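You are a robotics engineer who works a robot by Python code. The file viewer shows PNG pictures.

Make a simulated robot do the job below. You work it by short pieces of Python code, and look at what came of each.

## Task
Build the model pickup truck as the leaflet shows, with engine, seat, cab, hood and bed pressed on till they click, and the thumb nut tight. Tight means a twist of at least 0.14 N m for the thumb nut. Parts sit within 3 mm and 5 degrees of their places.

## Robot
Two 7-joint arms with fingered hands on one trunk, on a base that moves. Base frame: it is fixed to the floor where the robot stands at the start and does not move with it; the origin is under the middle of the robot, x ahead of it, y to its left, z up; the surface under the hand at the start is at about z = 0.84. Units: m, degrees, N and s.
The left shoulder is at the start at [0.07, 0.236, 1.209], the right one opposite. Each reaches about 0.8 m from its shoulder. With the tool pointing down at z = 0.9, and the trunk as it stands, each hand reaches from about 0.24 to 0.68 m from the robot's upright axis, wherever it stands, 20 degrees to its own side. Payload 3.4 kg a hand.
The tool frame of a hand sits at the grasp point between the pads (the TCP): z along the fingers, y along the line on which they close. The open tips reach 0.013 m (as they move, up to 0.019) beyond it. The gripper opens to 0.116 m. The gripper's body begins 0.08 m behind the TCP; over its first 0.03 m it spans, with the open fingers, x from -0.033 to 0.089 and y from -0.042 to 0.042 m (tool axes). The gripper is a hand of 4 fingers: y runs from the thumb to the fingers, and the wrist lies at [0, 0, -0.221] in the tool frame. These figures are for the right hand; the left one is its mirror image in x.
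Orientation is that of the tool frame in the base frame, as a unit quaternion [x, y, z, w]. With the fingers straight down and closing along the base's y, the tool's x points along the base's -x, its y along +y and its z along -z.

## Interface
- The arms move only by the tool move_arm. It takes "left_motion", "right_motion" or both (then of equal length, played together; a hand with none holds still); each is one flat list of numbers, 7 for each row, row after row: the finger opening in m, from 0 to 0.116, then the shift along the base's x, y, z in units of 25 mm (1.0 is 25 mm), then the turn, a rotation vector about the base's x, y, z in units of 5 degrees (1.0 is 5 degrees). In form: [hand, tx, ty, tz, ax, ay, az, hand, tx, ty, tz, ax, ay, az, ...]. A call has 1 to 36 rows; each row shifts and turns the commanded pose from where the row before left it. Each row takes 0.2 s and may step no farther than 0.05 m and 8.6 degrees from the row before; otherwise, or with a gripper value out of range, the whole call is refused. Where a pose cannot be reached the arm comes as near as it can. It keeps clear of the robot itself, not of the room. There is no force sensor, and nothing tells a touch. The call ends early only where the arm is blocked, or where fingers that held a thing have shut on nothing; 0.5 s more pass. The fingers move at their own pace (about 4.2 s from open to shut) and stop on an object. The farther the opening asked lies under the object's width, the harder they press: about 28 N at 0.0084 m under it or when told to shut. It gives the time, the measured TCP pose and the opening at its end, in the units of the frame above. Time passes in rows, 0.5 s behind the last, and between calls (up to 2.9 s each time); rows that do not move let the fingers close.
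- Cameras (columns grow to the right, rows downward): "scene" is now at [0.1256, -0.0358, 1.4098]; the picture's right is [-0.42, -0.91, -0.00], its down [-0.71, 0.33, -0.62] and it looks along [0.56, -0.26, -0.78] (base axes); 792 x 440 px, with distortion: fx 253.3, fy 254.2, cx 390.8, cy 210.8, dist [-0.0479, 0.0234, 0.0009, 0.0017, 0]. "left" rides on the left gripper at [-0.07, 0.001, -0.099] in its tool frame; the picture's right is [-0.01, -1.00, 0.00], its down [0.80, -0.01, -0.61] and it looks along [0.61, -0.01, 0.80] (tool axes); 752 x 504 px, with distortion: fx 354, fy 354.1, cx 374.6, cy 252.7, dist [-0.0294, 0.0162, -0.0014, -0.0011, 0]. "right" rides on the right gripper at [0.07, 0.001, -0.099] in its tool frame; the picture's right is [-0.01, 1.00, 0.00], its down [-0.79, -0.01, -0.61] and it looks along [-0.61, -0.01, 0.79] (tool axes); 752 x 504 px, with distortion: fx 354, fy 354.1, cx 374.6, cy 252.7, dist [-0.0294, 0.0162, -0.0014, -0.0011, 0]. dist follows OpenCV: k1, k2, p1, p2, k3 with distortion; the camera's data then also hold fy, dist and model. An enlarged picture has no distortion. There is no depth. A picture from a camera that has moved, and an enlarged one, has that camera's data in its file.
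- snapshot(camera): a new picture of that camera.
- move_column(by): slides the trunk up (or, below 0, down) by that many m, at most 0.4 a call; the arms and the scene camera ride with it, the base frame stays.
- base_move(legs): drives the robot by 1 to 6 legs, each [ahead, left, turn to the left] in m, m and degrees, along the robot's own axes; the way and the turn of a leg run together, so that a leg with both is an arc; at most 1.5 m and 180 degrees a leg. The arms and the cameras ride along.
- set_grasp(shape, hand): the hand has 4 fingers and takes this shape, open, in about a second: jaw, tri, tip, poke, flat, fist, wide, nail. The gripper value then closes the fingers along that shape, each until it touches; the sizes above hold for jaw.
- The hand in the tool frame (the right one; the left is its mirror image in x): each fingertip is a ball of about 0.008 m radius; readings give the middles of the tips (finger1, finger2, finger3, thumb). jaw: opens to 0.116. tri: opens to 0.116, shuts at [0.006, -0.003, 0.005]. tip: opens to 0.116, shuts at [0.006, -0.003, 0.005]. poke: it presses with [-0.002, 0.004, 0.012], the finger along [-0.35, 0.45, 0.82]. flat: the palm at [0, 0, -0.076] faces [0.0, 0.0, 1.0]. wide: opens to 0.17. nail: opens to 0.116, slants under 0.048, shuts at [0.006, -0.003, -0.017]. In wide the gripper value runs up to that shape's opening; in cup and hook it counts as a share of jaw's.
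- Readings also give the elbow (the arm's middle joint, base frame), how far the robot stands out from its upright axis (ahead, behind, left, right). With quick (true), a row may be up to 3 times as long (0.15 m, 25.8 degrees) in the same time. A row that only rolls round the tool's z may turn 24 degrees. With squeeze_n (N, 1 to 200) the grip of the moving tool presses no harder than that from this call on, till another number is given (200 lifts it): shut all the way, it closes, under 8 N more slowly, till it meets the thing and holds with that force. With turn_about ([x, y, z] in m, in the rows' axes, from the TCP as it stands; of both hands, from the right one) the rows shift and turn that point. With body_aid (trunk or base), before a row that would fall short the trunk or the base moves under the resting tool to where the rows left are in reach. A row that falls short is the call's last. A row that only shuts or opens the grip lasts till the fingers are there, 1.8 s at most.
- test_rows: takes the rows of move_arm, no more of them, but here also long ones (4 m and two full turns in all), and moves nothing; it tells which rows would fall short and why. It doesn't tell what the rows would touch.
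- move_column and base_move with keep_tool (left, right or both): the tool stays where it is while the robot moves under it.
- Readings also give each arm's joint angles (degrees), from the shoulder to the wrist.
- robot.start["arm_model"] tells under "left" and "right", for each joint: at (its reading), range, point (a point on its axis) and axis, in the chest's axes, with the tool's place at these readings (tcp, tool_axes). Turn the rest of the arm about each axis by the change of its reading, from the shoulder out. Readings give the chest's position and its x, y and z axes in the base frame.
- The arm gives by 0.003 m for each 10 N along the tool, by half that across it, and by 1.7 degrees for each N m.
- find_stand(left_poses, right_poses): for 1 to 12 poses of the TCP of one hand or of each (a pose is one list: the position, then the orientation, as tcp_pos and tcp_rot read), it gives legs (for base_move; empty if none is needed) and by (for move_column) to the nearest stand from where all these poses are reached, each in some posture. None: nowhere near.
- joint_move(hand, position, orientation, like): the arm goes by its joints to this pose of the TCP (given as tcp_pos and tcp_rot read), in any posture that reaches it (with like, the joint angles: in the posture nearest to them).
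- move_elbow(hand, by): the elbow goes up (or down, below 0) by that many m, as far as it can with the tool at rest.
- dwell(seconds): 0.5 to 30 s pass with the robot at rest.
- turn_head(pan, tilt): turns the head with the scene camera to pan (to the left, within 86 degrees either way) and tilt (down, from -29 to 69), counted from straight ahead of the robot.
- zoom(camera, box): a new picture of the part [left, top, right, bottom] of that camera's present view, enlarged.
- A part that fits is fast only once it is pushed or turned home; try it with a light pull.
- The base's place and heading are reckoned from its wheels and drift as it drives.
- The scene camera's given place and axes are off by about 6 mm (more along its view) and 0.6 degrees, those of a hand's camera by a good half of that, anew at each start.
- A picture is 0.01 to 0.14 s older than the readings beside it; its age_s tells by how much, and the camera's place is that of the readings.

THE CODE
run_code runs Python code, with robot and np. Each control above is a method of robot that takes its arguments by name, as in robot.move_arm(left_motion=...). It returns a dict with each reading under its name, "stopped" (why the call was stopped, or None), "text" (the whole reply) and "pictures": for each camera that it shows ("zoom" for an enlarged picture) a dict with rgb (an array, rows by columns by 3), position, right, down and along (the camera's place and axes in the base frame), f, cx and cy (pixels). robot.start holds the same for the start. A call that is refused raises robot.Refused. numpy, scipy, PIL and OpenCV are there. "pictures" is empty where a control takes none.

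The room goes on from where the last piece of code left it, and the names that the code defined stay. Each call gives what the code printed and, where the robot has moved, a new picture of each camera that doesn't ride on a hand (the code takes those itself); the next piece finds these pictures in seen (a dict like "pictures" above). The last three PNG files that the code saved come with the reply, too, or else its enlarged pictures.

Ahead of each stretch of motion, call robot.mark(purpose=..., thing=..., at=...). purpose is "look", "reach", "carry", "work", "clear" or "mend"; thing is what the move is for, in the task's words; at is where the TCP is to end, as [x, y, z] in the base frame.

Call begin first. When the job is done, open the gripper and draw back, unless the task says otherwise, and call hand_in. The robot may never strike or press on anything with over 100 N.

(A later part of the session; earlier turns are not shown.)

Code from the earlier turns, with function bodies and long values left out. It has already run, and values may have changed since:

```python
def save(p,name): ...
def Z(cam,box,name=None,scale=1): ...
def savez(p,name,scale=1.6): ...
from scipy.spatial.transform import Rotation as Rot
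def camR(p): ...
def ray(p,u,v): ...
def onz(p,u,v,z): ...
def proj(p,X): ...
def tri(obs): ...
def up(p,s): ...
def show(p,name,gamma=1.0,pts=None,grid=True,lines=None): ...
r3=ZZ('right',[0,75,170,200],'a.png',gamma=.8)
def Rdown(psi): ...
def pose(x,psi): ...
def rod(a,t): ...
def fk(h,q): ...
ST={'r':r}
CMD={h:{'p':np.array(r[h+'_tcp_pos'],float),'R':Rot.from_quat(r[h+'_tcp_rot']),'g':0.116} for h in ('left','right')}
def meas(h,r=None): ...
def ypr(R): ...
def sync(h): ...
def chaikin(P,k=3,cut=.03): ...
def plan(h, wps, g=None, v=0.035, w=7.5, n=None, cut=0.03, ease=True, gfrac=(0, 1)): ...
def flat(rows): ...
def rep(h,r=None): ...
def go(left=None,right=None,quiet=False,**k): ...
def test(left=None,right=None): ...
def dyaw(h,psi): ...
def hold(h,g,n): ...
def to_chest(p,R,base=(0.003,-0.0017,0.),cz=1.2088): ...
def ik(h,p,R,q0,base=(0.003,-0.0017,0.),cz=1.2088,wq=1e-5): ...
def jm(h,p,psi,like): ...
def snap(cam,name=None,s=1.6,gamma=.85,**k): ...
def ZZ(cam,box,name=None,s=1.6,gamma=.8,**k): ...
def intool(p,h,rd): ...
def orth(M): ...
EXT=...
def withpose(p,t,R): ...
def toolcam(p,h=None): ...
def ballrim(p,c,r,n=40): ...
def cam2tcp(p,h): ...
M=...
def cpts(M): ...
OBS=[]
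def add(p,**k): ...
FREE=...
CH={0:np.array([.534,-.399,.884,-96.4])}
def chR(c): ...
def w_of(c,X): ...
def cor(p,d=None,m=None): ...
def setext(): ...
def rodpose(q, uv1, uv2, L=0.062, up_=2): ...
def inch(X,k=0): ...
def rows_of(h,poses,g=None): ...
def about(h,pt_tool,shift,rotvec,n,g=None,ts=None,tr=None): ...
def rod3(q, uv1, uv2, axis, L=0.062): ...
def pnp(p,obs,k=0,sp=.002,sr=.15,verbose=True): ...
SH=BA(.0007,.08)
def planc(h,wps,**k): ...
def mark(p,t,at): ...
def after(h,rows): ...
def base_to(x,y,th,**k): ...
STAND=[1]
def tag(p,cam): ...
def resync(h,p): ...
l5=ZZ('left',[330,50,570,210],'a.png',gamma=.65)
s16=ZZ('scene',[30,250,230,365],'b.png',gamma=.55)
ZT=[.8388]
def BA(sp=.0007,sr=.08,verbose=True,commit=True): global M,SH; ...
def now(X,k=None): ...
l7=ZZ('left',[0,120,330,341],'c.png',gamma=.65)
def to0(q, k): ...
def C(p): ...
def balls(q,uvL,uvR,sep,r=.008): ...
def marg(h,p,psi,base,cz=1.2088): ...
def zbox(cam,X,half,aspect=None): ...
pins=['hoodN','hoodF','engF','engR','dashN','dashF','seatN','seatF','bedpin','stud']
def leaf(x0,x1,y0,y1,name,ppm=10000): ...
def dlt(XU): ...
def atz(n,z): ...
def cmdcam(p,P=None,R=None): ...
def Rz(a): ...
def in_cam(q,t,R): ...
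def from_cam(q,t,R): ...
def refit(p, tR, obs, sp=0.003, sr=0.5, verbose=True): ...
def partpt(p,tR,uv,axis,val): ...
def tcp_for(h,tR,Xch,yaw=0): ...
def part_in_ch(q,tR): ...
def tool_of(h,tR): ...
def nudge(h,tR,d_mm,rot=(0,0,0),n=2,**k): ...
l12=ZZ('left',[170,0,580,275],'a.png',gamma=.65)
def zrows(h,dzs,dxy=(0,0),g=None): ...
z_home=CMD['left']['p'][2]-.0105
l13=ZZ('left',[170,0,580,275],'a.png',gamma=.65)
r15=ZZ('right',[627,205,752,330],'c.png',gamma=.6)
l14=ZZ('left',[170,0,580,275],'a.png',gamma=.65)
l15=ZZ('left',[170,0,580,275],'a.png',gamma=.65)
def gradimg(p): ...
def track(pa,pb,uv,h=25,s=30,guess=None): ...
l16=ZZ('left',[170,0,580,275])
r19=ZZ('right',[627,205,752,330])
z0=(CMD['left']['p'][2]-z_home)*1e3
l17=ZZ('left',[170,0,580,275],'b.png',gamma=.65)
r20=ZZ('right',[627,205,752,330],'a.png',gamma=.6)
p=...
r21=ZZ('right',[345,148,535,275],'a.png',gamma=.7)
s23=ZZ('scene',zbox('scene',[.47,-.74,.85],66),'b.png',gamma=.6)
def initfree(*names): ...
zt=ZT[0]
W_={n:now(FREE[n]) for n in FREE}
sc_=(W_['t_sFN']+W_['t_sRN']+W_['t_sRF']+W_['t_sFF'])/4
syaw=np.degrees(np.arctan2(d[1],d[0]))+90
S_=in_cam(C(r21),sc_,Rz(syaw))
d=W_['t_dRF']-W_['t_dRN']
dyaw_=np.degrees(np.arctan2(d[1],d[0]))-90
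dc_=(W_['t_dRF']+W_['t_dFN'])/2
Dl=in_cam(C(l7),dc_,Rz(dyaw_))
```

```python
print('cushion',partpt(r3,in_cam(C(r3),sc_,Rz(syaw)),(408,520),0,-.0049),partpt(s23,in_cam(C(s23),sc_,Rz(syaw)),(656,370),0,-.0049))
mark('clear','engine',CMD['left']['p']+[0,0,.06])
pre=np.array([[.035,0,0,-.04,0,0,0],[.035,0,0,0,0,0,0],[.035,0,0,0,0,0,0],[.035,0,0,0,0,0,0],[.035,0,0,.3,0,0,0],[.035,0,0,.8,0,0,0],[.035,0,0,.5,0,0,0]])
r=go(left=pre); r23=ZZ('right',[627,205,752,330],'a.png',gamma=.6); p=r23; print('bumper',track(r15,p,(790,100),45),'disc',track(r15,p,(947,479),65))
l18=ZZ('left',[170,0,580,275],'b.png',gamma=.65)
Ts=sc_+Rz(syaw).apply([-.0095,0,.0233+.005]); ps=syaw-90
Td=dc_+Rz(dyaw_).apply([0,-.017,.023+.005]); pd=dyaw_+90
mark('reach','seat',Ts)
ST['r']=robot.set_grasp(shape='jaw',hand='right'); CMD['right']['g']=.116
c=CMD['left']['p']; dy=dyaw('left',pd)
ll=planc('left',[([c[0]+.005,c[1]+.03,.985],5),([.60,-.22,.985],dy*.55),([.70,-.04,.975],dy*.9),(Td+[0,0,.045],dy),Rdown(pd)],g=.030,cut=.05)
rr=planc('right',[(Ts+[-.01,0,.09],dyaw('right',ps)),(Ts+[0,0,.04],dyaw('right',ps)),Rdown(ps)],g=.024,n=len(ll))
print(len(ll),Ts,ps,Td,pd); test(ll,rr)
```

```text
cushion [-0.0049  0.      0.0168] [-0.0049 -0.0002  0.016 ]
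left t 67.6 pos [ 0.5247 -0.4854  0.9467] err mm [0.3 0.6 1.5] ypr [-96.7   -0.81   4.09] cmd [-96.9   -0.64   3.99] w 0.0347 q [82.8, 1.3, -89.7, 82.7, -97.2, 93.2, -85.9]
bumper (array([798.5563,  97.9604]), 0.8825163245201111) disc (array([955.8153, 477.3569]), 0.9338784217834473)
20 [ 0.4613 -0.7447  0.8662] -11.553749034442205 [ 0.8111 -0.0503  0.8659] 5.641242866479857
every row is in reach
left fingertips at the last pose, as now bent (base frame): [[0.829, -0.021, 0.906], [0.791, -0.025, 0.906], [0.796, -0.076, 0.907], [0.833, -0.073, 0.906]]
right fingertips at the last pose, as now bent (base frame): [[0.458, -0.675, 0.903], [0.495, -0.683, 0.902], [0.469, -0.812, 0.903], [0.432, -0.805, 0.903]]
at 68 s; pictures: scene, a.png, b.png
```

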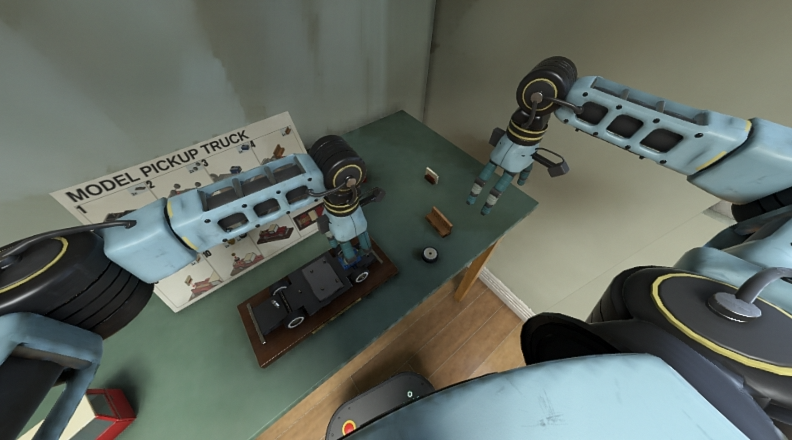

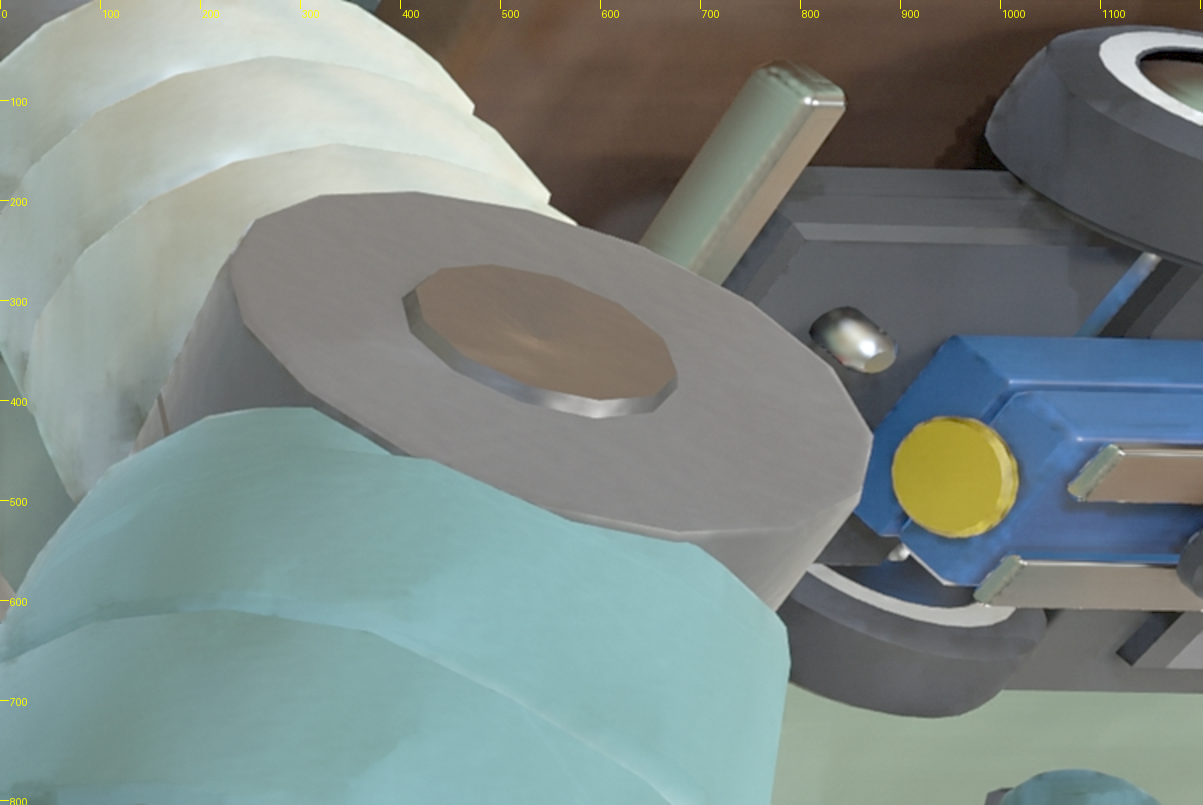

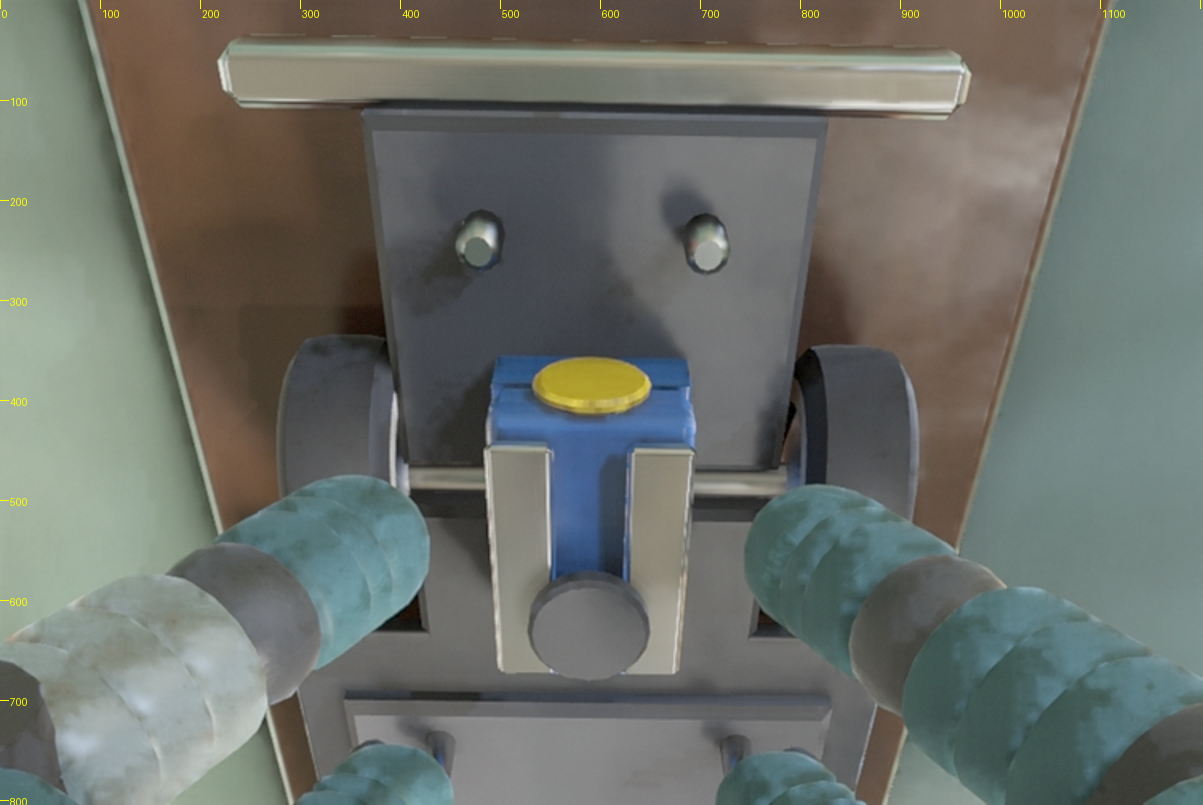

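```python
r=go(ll,rr)
r24=ZZ('right',[190,40,560,330],'a.png',gamma=.7); l19=ZZ('left',[190,20,560,310],'b.png',gamma=.7)
```

```text
left t 73.7 pos [ 0.8121 -0.0479  0.9123] err mm [1.  2.4 1.4] ypr [ 5.73  0.22 -0.24] cmd [ 5.64  0.   -0.  ] w 0.0297 q [74.3, 57.4, -79.3, 65.2, -96.2, 84.0, -57.5]
right t 73.7 pos [ 0.4638 -0.7422  0.9079] err mm [2.5 2.5 1.7] ypr [-11.14   0.24  -0.09] cmd [-11.55   0.    -0.  ] w 0.0236 q [64.5, 70.5, -74.5, 106.8, -100.5, 84.2, 117.5]
at 74 s; pictures: scene, a.png, b.png
```

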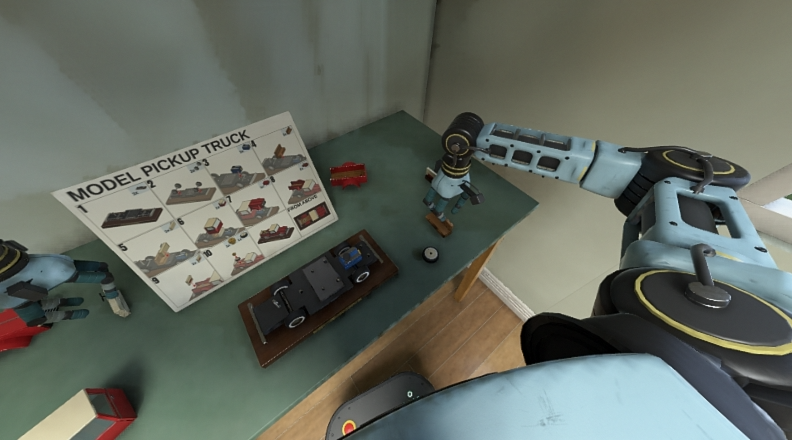

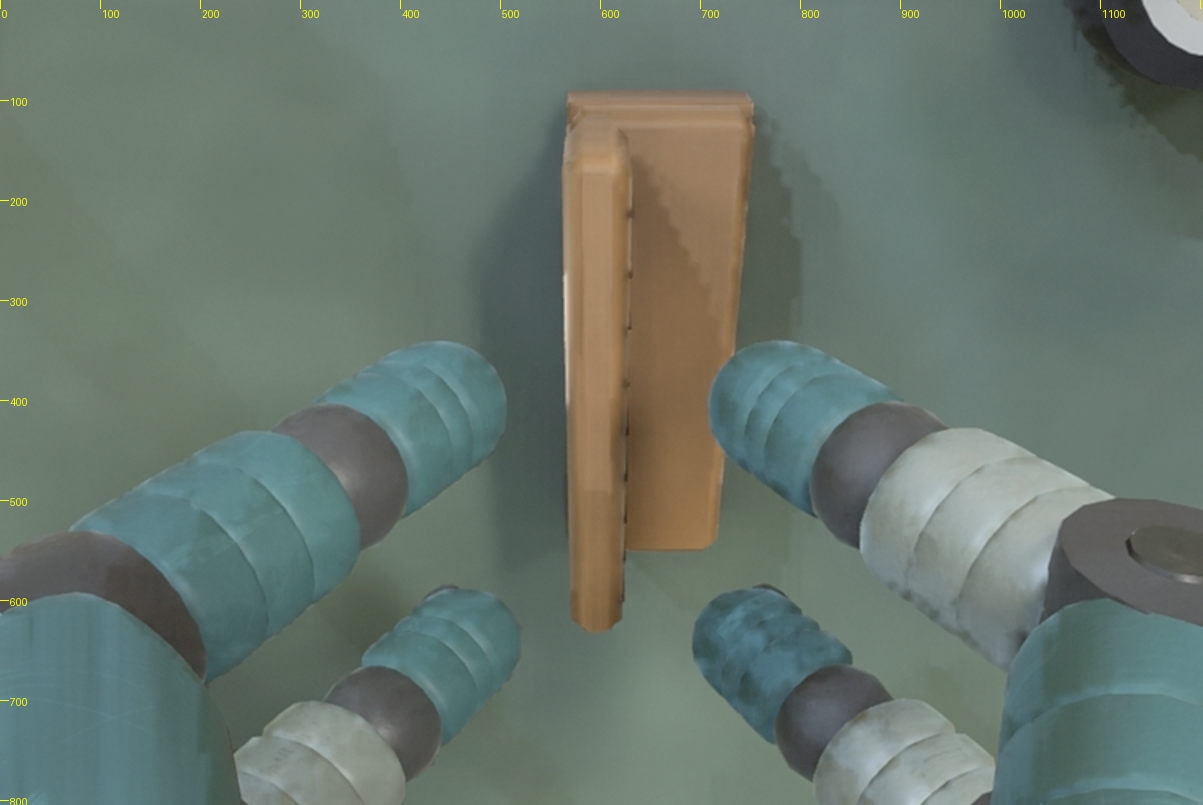

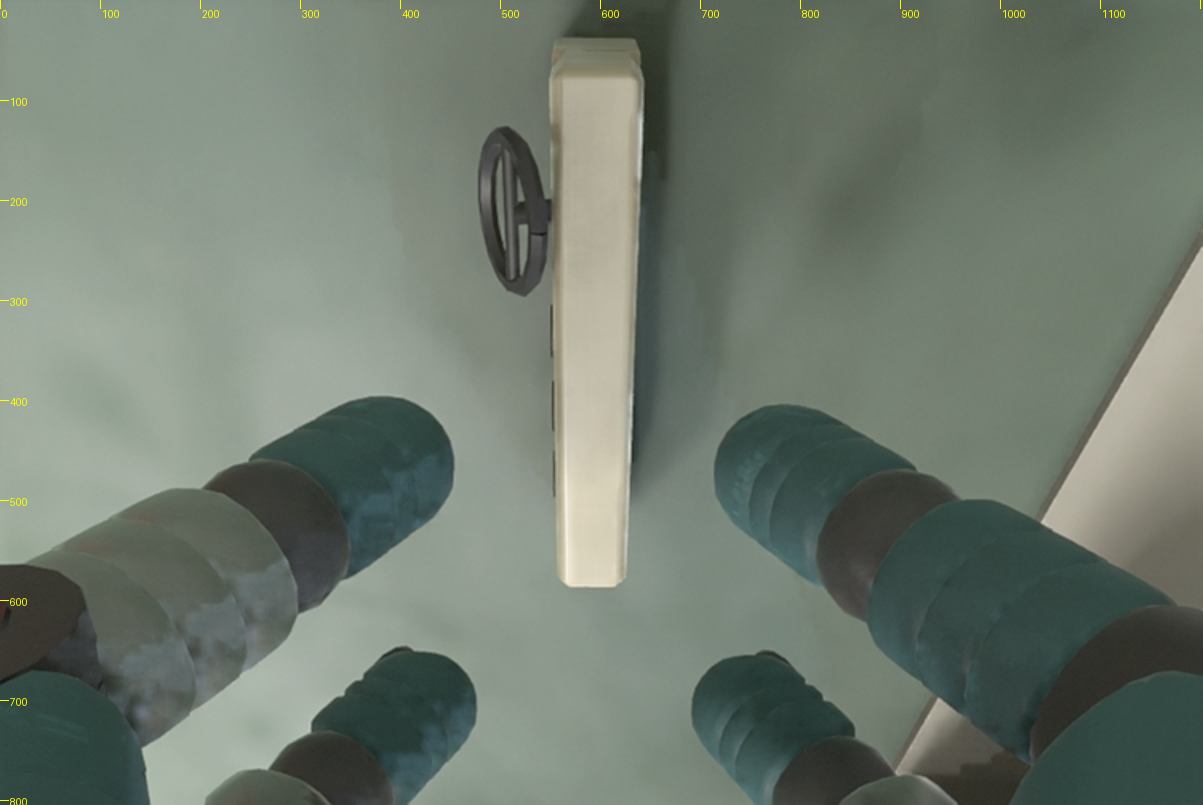

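```python
add(r24,t_sRN=(568,92),t_sFN=(749,91),st1=(631,213),st5=(627,432),st9=(623,600))
add(l19,t_dRF=(555,38),t_dFF=(637,39)); add(l7,t_dFF=(773,195)); initfree('t_dFF'); BA(verbose=False); zt=ZT[0]
def true_tcp(q,h):
    R=camR(q)@EXT[h]['R'].T; return np.array(q['position'])-R@EXT[h]['t'],Rot.from_matrix(R)
W_={n:now(FREE[n]) for n in FREE}
sc_=(W_['t_sFN']+W_['t_sRN']+W_['t_sRF']+W_['t_sFF'])/4; sc_[2]=zt
d=(W_['t_sFF']-W_['t_sFN']+W_['t_sRF']-W_['t_sRN']+W_['st9']-W_['st1']); syaw=np.degrees(np.arctan2(d[1],d[0]))+90
tp,tR_=true_tcp(C(r24),'right'); Ts=sc_+Rz(syaw).apply([-.0095,0,.0248+.005]); print((Ts-tp)*1e3,ypr(tR_),syaw-90)
T=CMD['right']['p']+Ts-tp; mark('reach','seat',T)
r=go(right=planc('right',[(T+[0,0,.022],0),(T,0)],v=.02))
r25=ZZ('right',[190,60,560,350],'a.png',gamma=.7); s24=ZZ('scene',zbox('scene',[.47,-.74,.85],66),'b.png',gamma=.6)
```

```text
cost 147.1 rms px 0.96 n 236 table 0.8377985764427446
[ -1.9091  -0.8543 -39.8997] [-11.2575   0.2616  -0.1212] -11.555129588280806
right t 75.2 pos [ 0.4607 -0.7437  0.8687] err mm [1.3 1.9 2.4] ypr [-11.36   0.1    0.13] cmd [-11.55   0.    -0.  ] w 0.0235 q [60.6, 69.3, -76.4, 104.2, -103.3, 78.9, 117.0]
at 75 s; pictures: scene, a.png, b.png
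```

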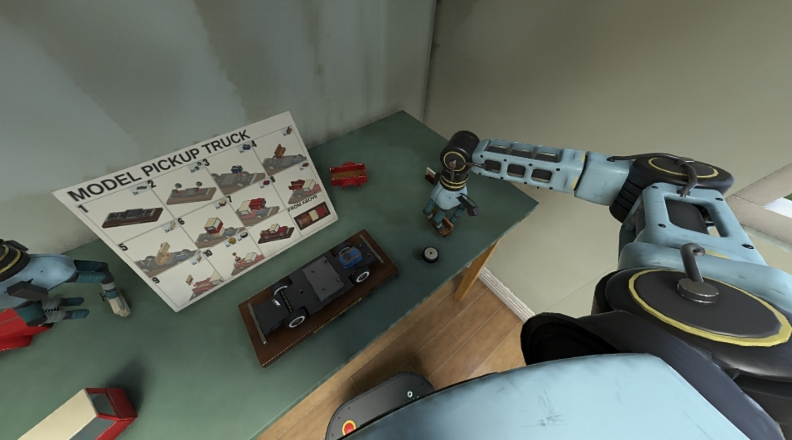

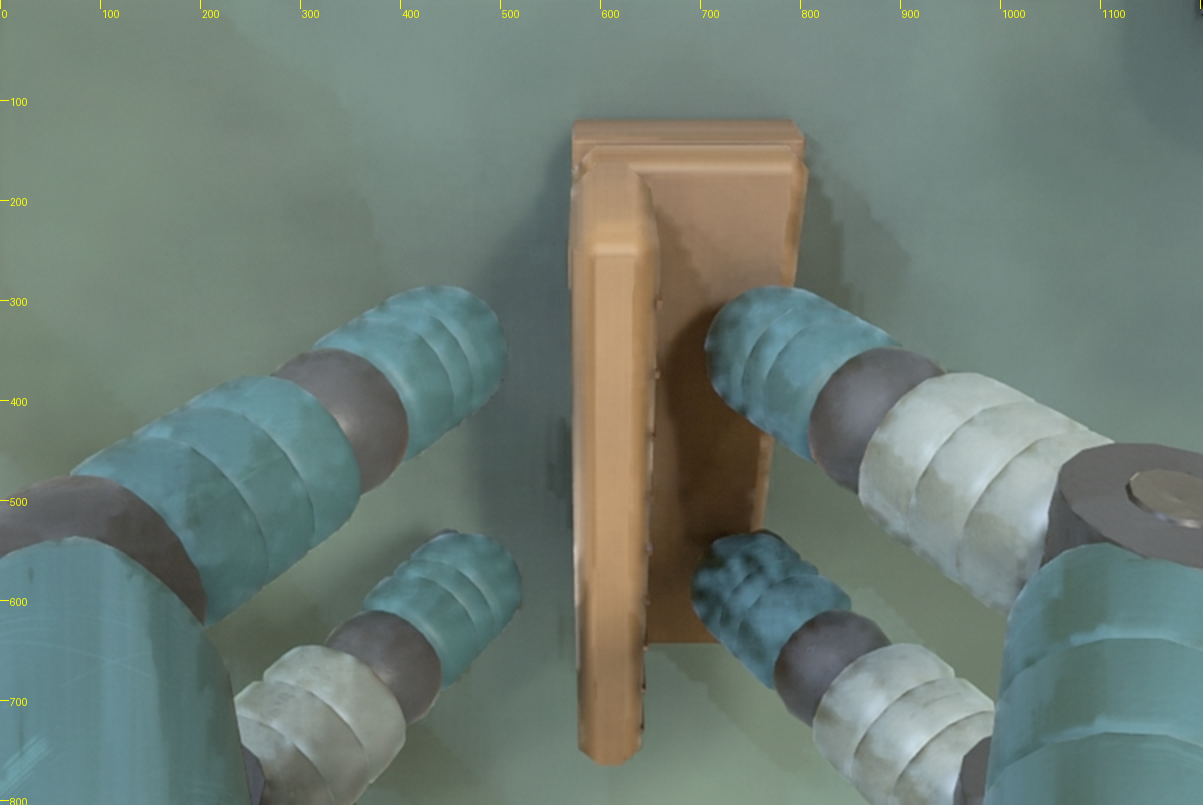

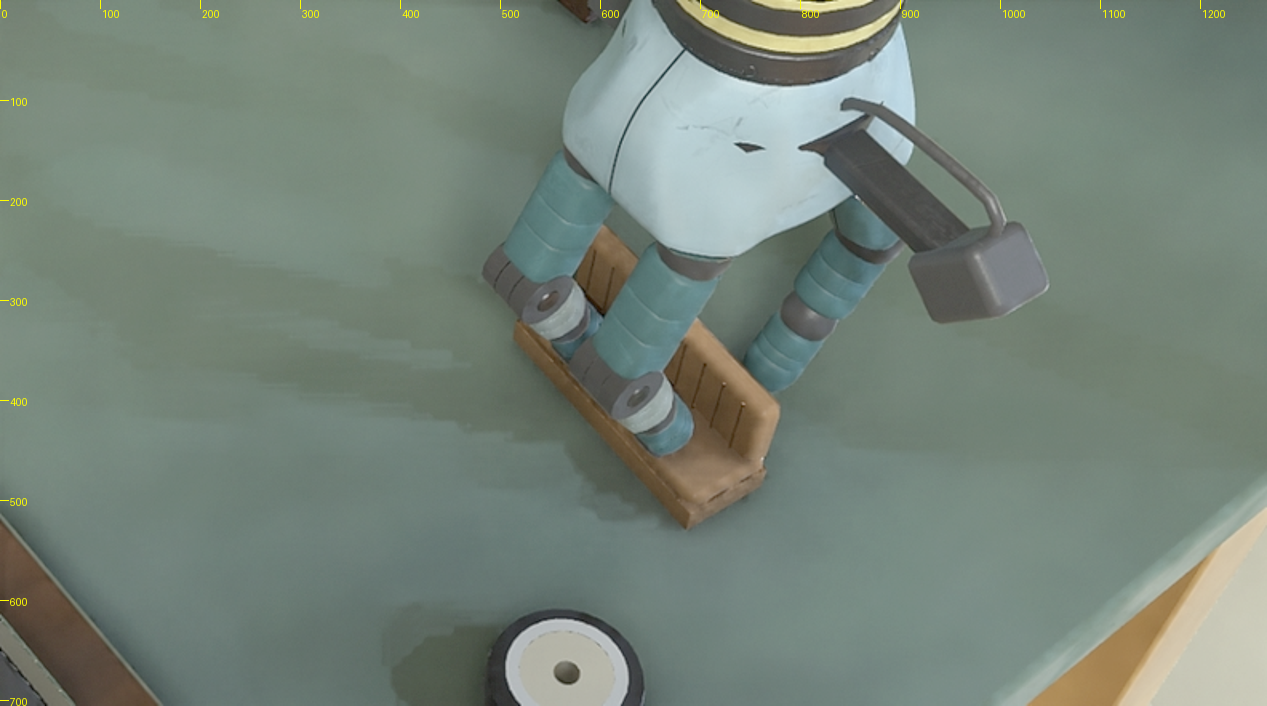

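```python
add(r25,t_sRN=(574,121),t_sFN=(794,120),st1=(659,303),st5=(650,551),st9=(643,729)); BA(verbose=False)
r=go(right=hold('right',0.0,1)); print(r['right_fingertips'])
r26=ZZ('right',[190,60,560,350],'a.png',gamma=.7); s25=ZZ('scene',zbox('scene',[.47,-.74,.85],66),'b.png',gamma=.6)
```

```text
cost 148.9 rms px 0.95 n 241 table 0.8377535931855463
right t 77.2 pos [ 0.4611 -0.745   0.8689] err mm [1.7 0.6 2.6] ypr [-11.59   0.1    0.13] cmd [-11.55   0.    -0.  ] w 0.0092 q [60.5, 69.3, -76.3, 104.3, -103.3, 78.9, 117.3]
[[0.019, 0.0071, 0.0037], [-0.0188, 0.008, 0.0046], [-0.0192, -0.0108, 0.0042], [0.0186, -0.0111, 0.0031]]
at 77 s; pictures: scene, a.png, b.png
```

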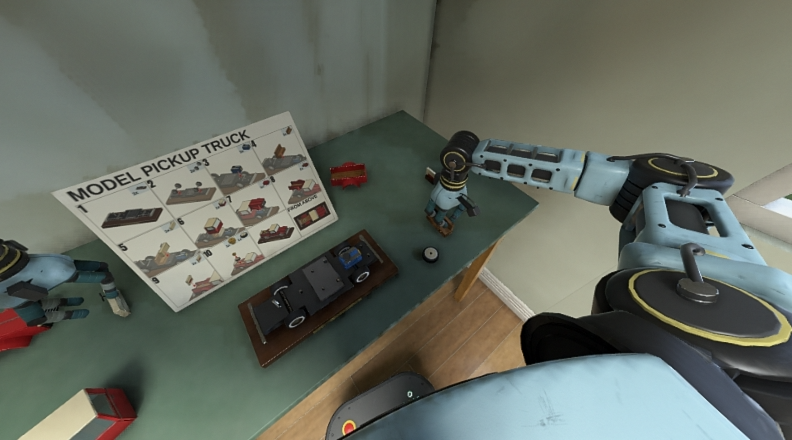

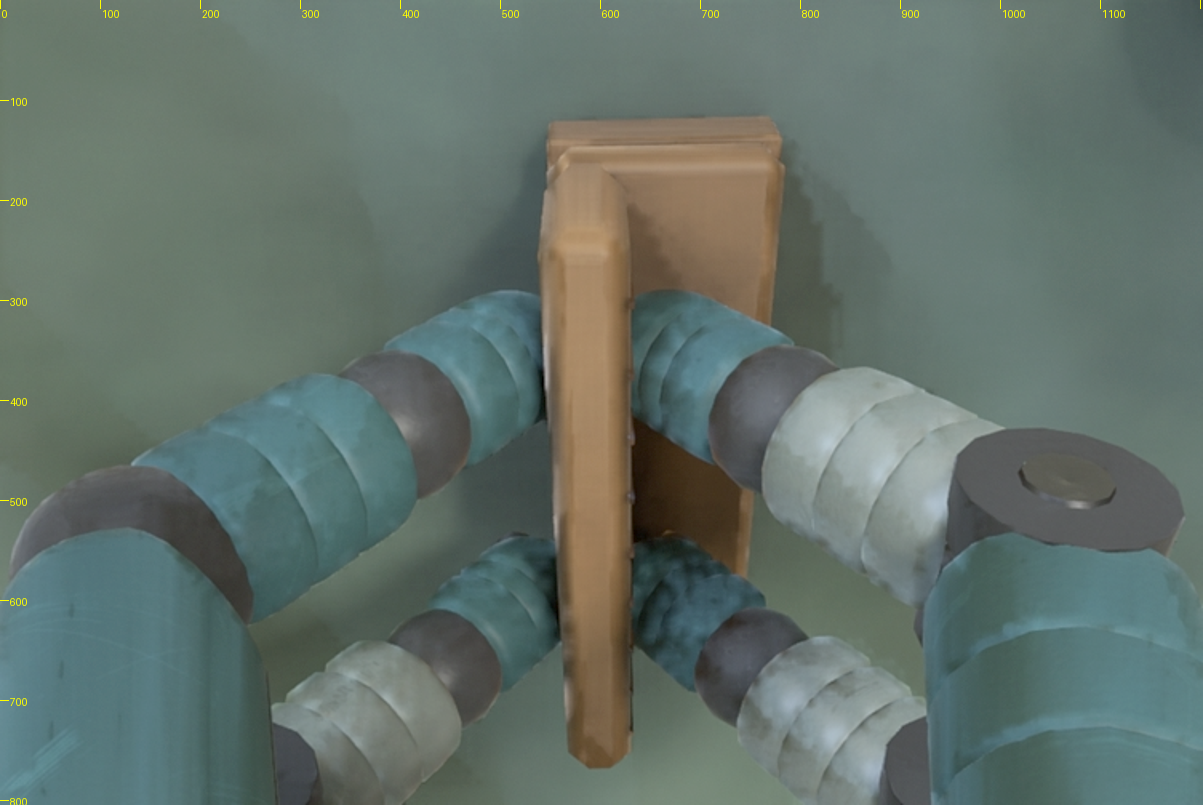

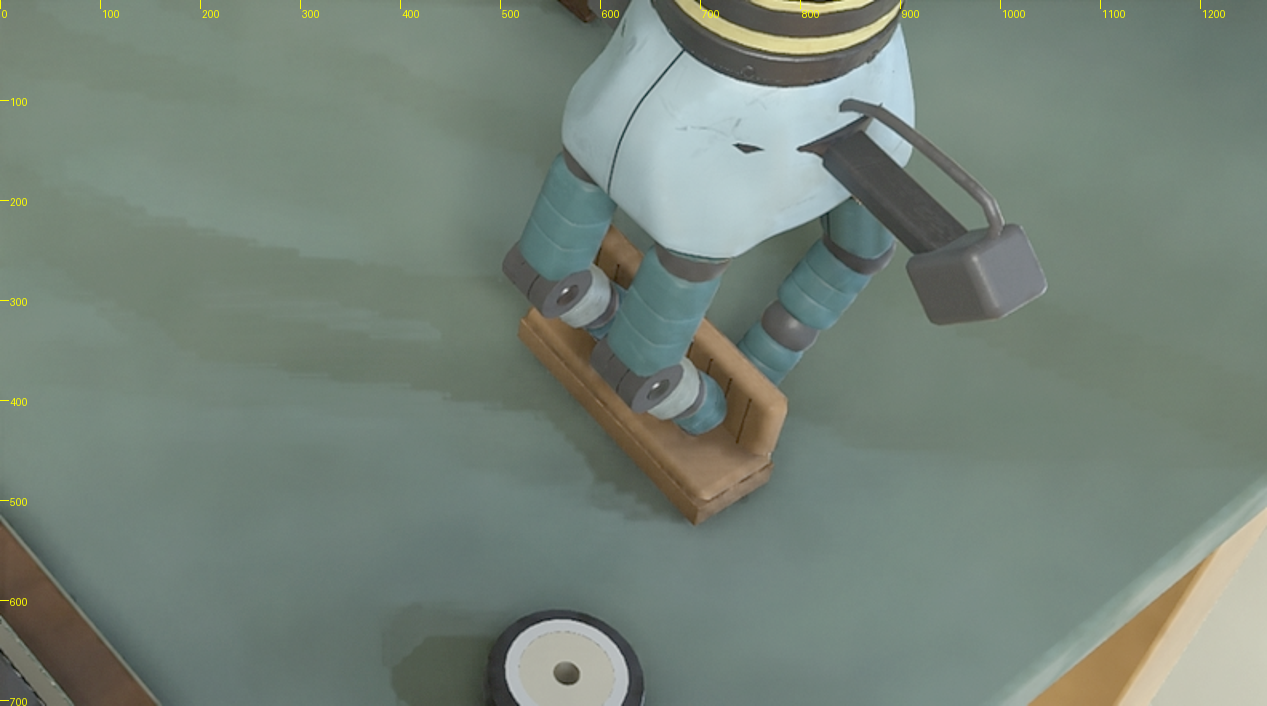

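```python
W_={n:now(FREE[n]) for n in FREE}; zt=ZT[0]
sc_=(W_['t_sFN']+W_['t_sRN']+W_['t_sRF']+W_['t_sFF'])/4; sc_[2]=zt
d=(W_['t_sFF']-W_['t_sFN']+W_['t_sRF']-W_['t_sRN']+W_['st9']-W_['st1']); syaw=np.degrees(np.arctan2(d[1],d[0]))+90
Se0=in_cam(C(r25),sc_,Rz(syaw))
SM={'RN':partpt(r25,Se0,(574,121),2,.0002),'FN':partpt(r25,Se0,(794,120),2,.0002),'st1':partpt(r25,Se0,(659,303),2,.0382),'end':partpt(r25,Se0,(610,765),2,.041),'st4':partpt(r25,Se0,(652,495),2,.0382)}; print(SM)
Se1=refit(r26,Se0,[(SM['RN'],(550,122)),(SM['FN'],(770,116)),(SM['st1'],(630,303)),(SM['end'],(600,768)),(SM['st4'],(632,496))],sr=1)
T,Rt=tcp_for('right',Se1,[M['sx'],0,.019]); dy=(ypr(Rt)[0]-ypr(CMD['right']['R'])[0])%360; print(T,ypr(Rt),dy)
mark('carry','seat',T-[0,0,.013])
c=CMD['right']['p']
rr=planc('right',[(c+[0,0,.04],0),(c+[.005,.04,.115],dy*.2),([T[0]-.005,T[1]-.03,.985],dy*.93),(T+[0,0,.02],dy),(T,dy),Rt],cut=.03,w=8.2)
print(len(rr)); test(right=rr)
```

```text
{'RN': array([-0.014 ,  0.0399,  0.0002]), 'FN': array([0.014 , 0.04  , 0.0002]), 'st1': array([-0.005 ,  0.0322,  0.0382]), 'end': array([-0.0096, -0.0364,  0.041 ]), 'st4': array([-0.0049,  0.0084,  0.0382])}
part moved [-2.25  0.3   0.56] [-0.1   0.05  1.24] res [-0.6  0.2  0.6  0.1  0.4 -0.1  0.  -0.2 -0.5 -0. ]
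[ 0.5362 -0.3923  0.9358] [172.1403  -0.3167  -0.1932] 183.69400409332877
26
every row is in reach
right fingertips at the last pose, as now bent (base frame): [[0.556, -0.401, 0.933], [0.518, -0.397, 0.933], [0.521, -0.378, 0.932], [0.559, -0.383, 0.934]]
at 77 s; pictures: scene
```

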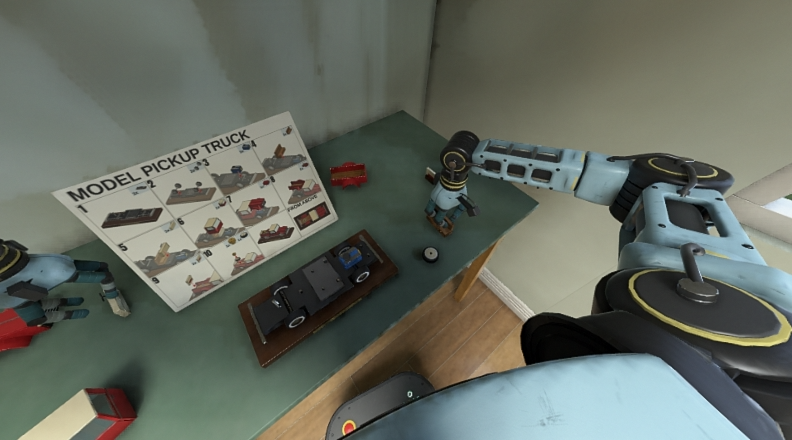

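```python
r=go(right=rr); print(r['right_fingertips'])
r27=ZZ('right',[190,60,560,350],'a.png',gamma=.6); s26=ZZ('scene',zbox('scene',w_of(CH[2],[0,0,.01]),66),'b.png',gamma=.5); R13=snap('right','c.png',gamma=.6)
```

```text
right t 83.7 pos [ 0.5381 -0.3914  0.9352] err mm [ 1.9  0.9 -0.6] ypr [172.09  -0.24   0.1 ] cmd [172.14  -0.32  -0.19] w 0.0095 q [77.4, 14.5, -86.4, 100.0, -102.3, 92.3, -16.8]
[[0.019, 0.0071, 0.0037], [-0.0185, 0.0072, 0.0041], [-0.0192, -0.0108, 0.0042], [0.0186, -0.0111, 0.0031]]
at 84 s; pictures: scene, a.png, b.png, c.png
```

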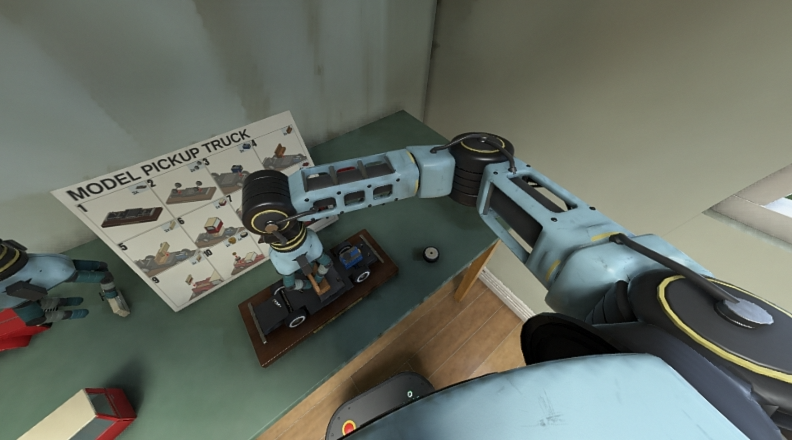

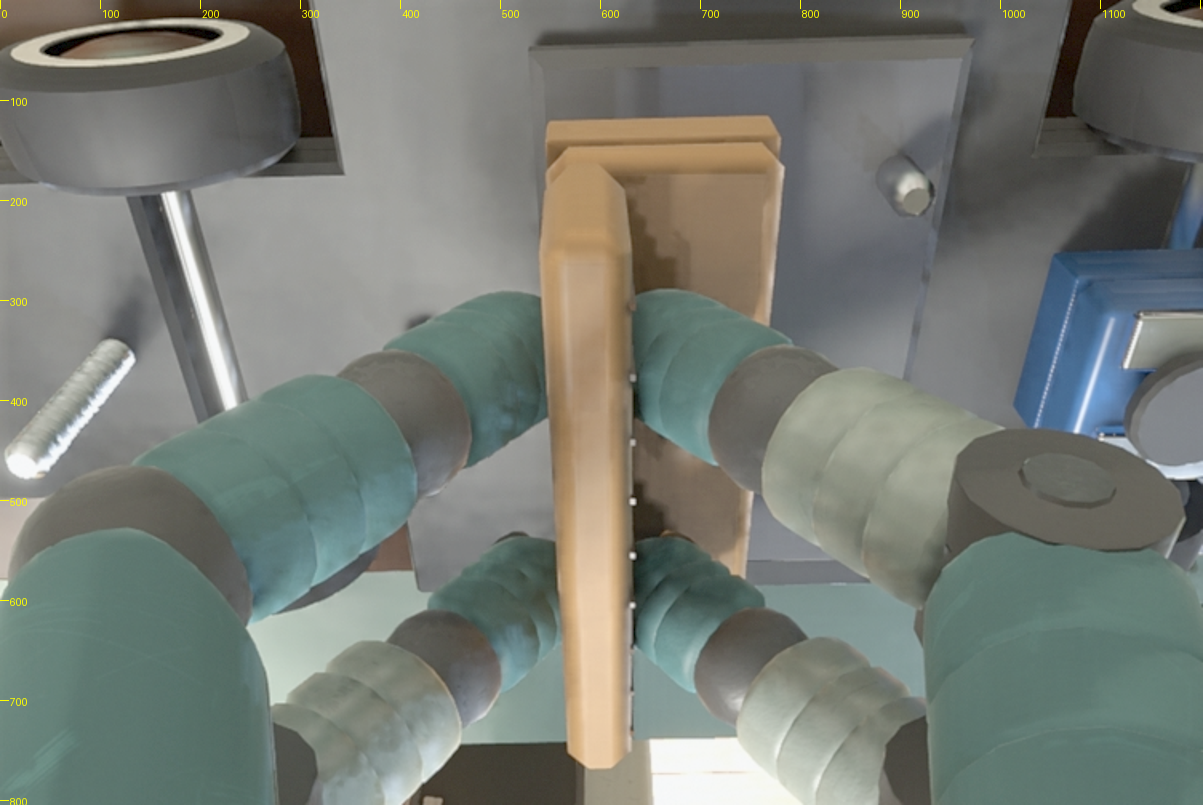

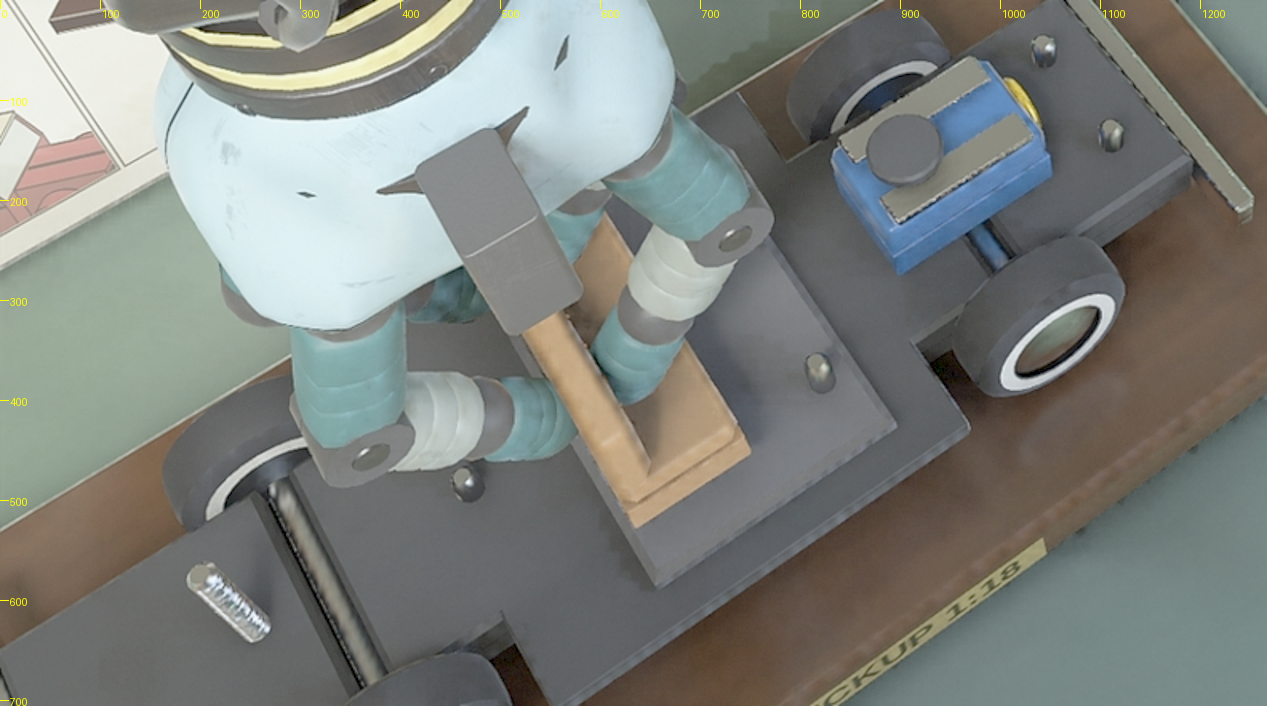

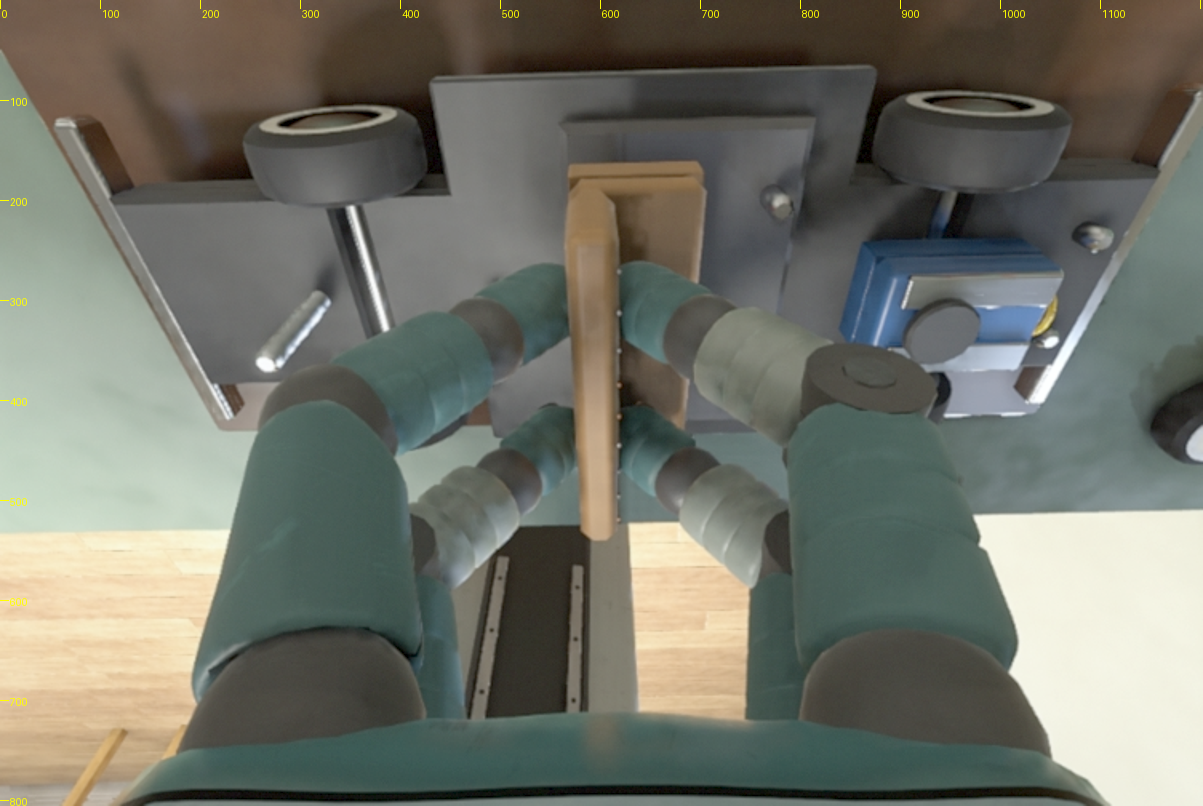

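```python
add(r27,dashF=(917,201),stud=(22,465),cfRFT=(529,47),cfFFT=(973,38),plRN=(419,592))
add(R13,plRF=(429,80),plFF=(877,68))
add(s26,stud=(202,576),bedpin=(464,474),dashN=(818,362),hoodN=(1113,127),hoodF=(1045,43),cfRN=(659,589))
BA(verbose=True)
def report(q,tR,extra=()):
    t,R=part_in_ch(q,tR); print('part',(t*1e3).round(2),'yaw,pitch,roll',R.as_euler('zyx',degrees=True).round(2))
    for qq,X,uv in extra:
        Xw=w_of(CH[STAND[0]],t+R.apply(X)); print('  check',proj(qq,Xw)[0].round(1),uv,'shift at same z',((inch(onz(qq,*uv,Xw[2]),STAND[0])-inch(Xw,STAND[0]))*1e3).round(2))
    return t,R
t,R=report(C(r27),Se1,[(C(s26),[-.014,-.04,.0002],(635,529)),(C(s26),[.014,-.04,.0002],(751,453))])
```

```text
cost 166.8 rms px 0.99 n 254 table 0.8382074164743131
{'wb': 80.01, 'gw': 3.51, 'hw': 29.88, 'ch': 1.65, 'gd': 7.37, 'xr': -51.73, 'xf': 51.39, 'pw': 54.47, 'bedx': -45.17, 'pinz': 7.58, 'studx': -95.15, 'studz': 33.66, 'e1': 64.86, 'e2': 94.77, 'hx': 118.28, 'hy': 14.99, 'dx': 29.94, 'dy': 27.91, 'dz': 15.36, 'sx': -4.17, 'sy': 25.0, 'sz': 11.26, 'cr': -22.5, 'cf': 37.92, 'cw': 45.22, 'cz': 3.23, 'rear': -142.34, 'front': 132.08}
{'a1F': array([ 0.5489, -0.0879,  0.8592]), 'a1N': array([ 0.4879, -0.0814,  0.8592]), 'a2F': array([ 0.5198, -0.1628,  0.8592]), 'a2N': array([ 0.4581, -0.156 ,  0.8592]), 'labR': array([ 0.4649, -0.3252,  0.8437]), 'labF': array([ 0.451 , -0.4446,  0.8456]), 'nut': array([0.5281, 0.1481, 0.8597]), 'spare': array([ 0.4176, -0.6427,  0.8539]), 't_eFN': array([ 0.9225, -0.0131,  0.8384]), 't_eRN': array([ 0.9257, -0.0567,  0.8384]), 't_eFF': array([ 0.9506, -0.0111,  0.8384]), 'efil': array([ 0.9391, -0.042 ,  0.8647]), 't_dRN': array([ 0.7821, -0.0382,  0.8385]), 't_dFN': array([ 0.7835, -0.0497,  0.8384]), 't_dRF': array([ 0.8621, -0.0294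,  0.8385]), 't_sFN': array([ 0.4284, -0.7093,  0.8384]), 't_sRN': array([ 0.423 , -0.7367,  0.8384]), 't_sRF': array([ 0.5014, -0.7519,  0.8384]), 't_sFF': array([ 0.5066, -0.7248,  0.8384]), 'st1': array([ 0.4323, -0.7294,  0.8763]), 'st5': array([ 0.4639, -0.7355,  0.8763]), 'st9': array([ 0.4954, -0.7416,  0.8764]), 'sb5': array([ 0.4631, -0.7337,  0.8569]), 't_dFF': array([ 0.8635, -0.0413,  0.8383])}
{0: array([  0.5325,  -0.3985,   0.8868, -96.2394]), 1: array([  0.535 ,  -0.4029,   0.8868, -96.4781]), 2: array([  0.5345,  -0.4041,   0.8868, -96.7464])}
scene [-1.26 -3.18 -0.95] [-0.03 -0.01 -0.35] sd [1.04 1.22 1.01] [0.1  0.09 0.07]
left [ 2.09 -1.91  0.72] [ 0.01  0.26 -0.19] sd [0.28 0.86 0.88] [0.16 0.11 0.09]
right [-2.   -1.94 -2.06] [-0.39  0.38 -0.15] sd [0.2  0.65 0.71] [0.06 0.06 0.06]
[(('right', 14.4, 'rgFr'), array([-3.2,  0.9])), (('right', 17.3, 'plRF'), array([0.3, 3.7])), (('right', 17.3, 'plRN'), array([0.5, 3.4])), (('right', 37.5, 'cfFN'), array([-0.5, -4.1])), (('left', 57.1, 'frontF'), array([-1.4,  3. ])), (('right', 83.7, 'cfRFT'), array([-0.6,  3.3]))]
part [-5.44 -0.11 18.3 ] yaw,pitch,roll [-0.11  0.21 -0.06]
  check [642.3 531.7] (635, 529) shift at same z [-0.96  1.46  0.  ]
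  check [758.2 454.8] (751, 453) shift at same z [-1.06  1.31  0.  ]
at 84 s; pictures: none, as the robot has not moved
```

```python
def crop(p,box,s):
    q=dict(p); x0,y0,x1,y1=box; q['rgb']=p['rgb'][y0:y1,x0:x1]; q['cx']=p['cx']-x0; q['cy']=p['cy']-y0; q.pop('G',None); return up(q,s)
def boxl(x0,x1,y0,y1,z0,z1):
    r_=lambda z:[[x0,y0,z],[x1,y0,z],[x1,y1,z],[x0,y1,z],[x0,y0,z]]
    return [np.array(r_(z0)),np.array(r_(z1))]+[np.array([[x,y,z0],[x,y,z1]]) for x in(x0,x1) for y in(y0,y1)]
def wl(ls,t=np.zeros(3),R=Rot.identity()): return [w_of(CH[STAND[0]],t+R.apply(l)) for l in ls]
D=cpts(M); ls=wl(boxl(-.014,.014,-.04,.04,0,.008),t,R)+wl(boxl(M['cr'],M['cf'],-M['cw'],M['cw'],0,M['cz']))+wl(boxl(.058,.102,-.014,.014,0,.009))
show(crop(C(s26),(420,280,980,640),2.2),'a.png',.5,lines=ls,pts=w_of(CH[2],[D[n] for n in pins]))
show(crop(C(r27),(480,0,1080,400),2),'b.png',.6,lines=ls,pts=w_of(CH[2],[D[n] for n in pins]))
print(SH[('scene',s26['t'])],SH[('right',r27['t'])])
```

```text
[ 0.0004  0.     -0.0001  0.0005 -0.0006 -0.0002] [-0.0012 -0.0002 -0.0003 -0.0005  0.001  -0.0006]
at 84 s; pictures: a.png, b.png
```

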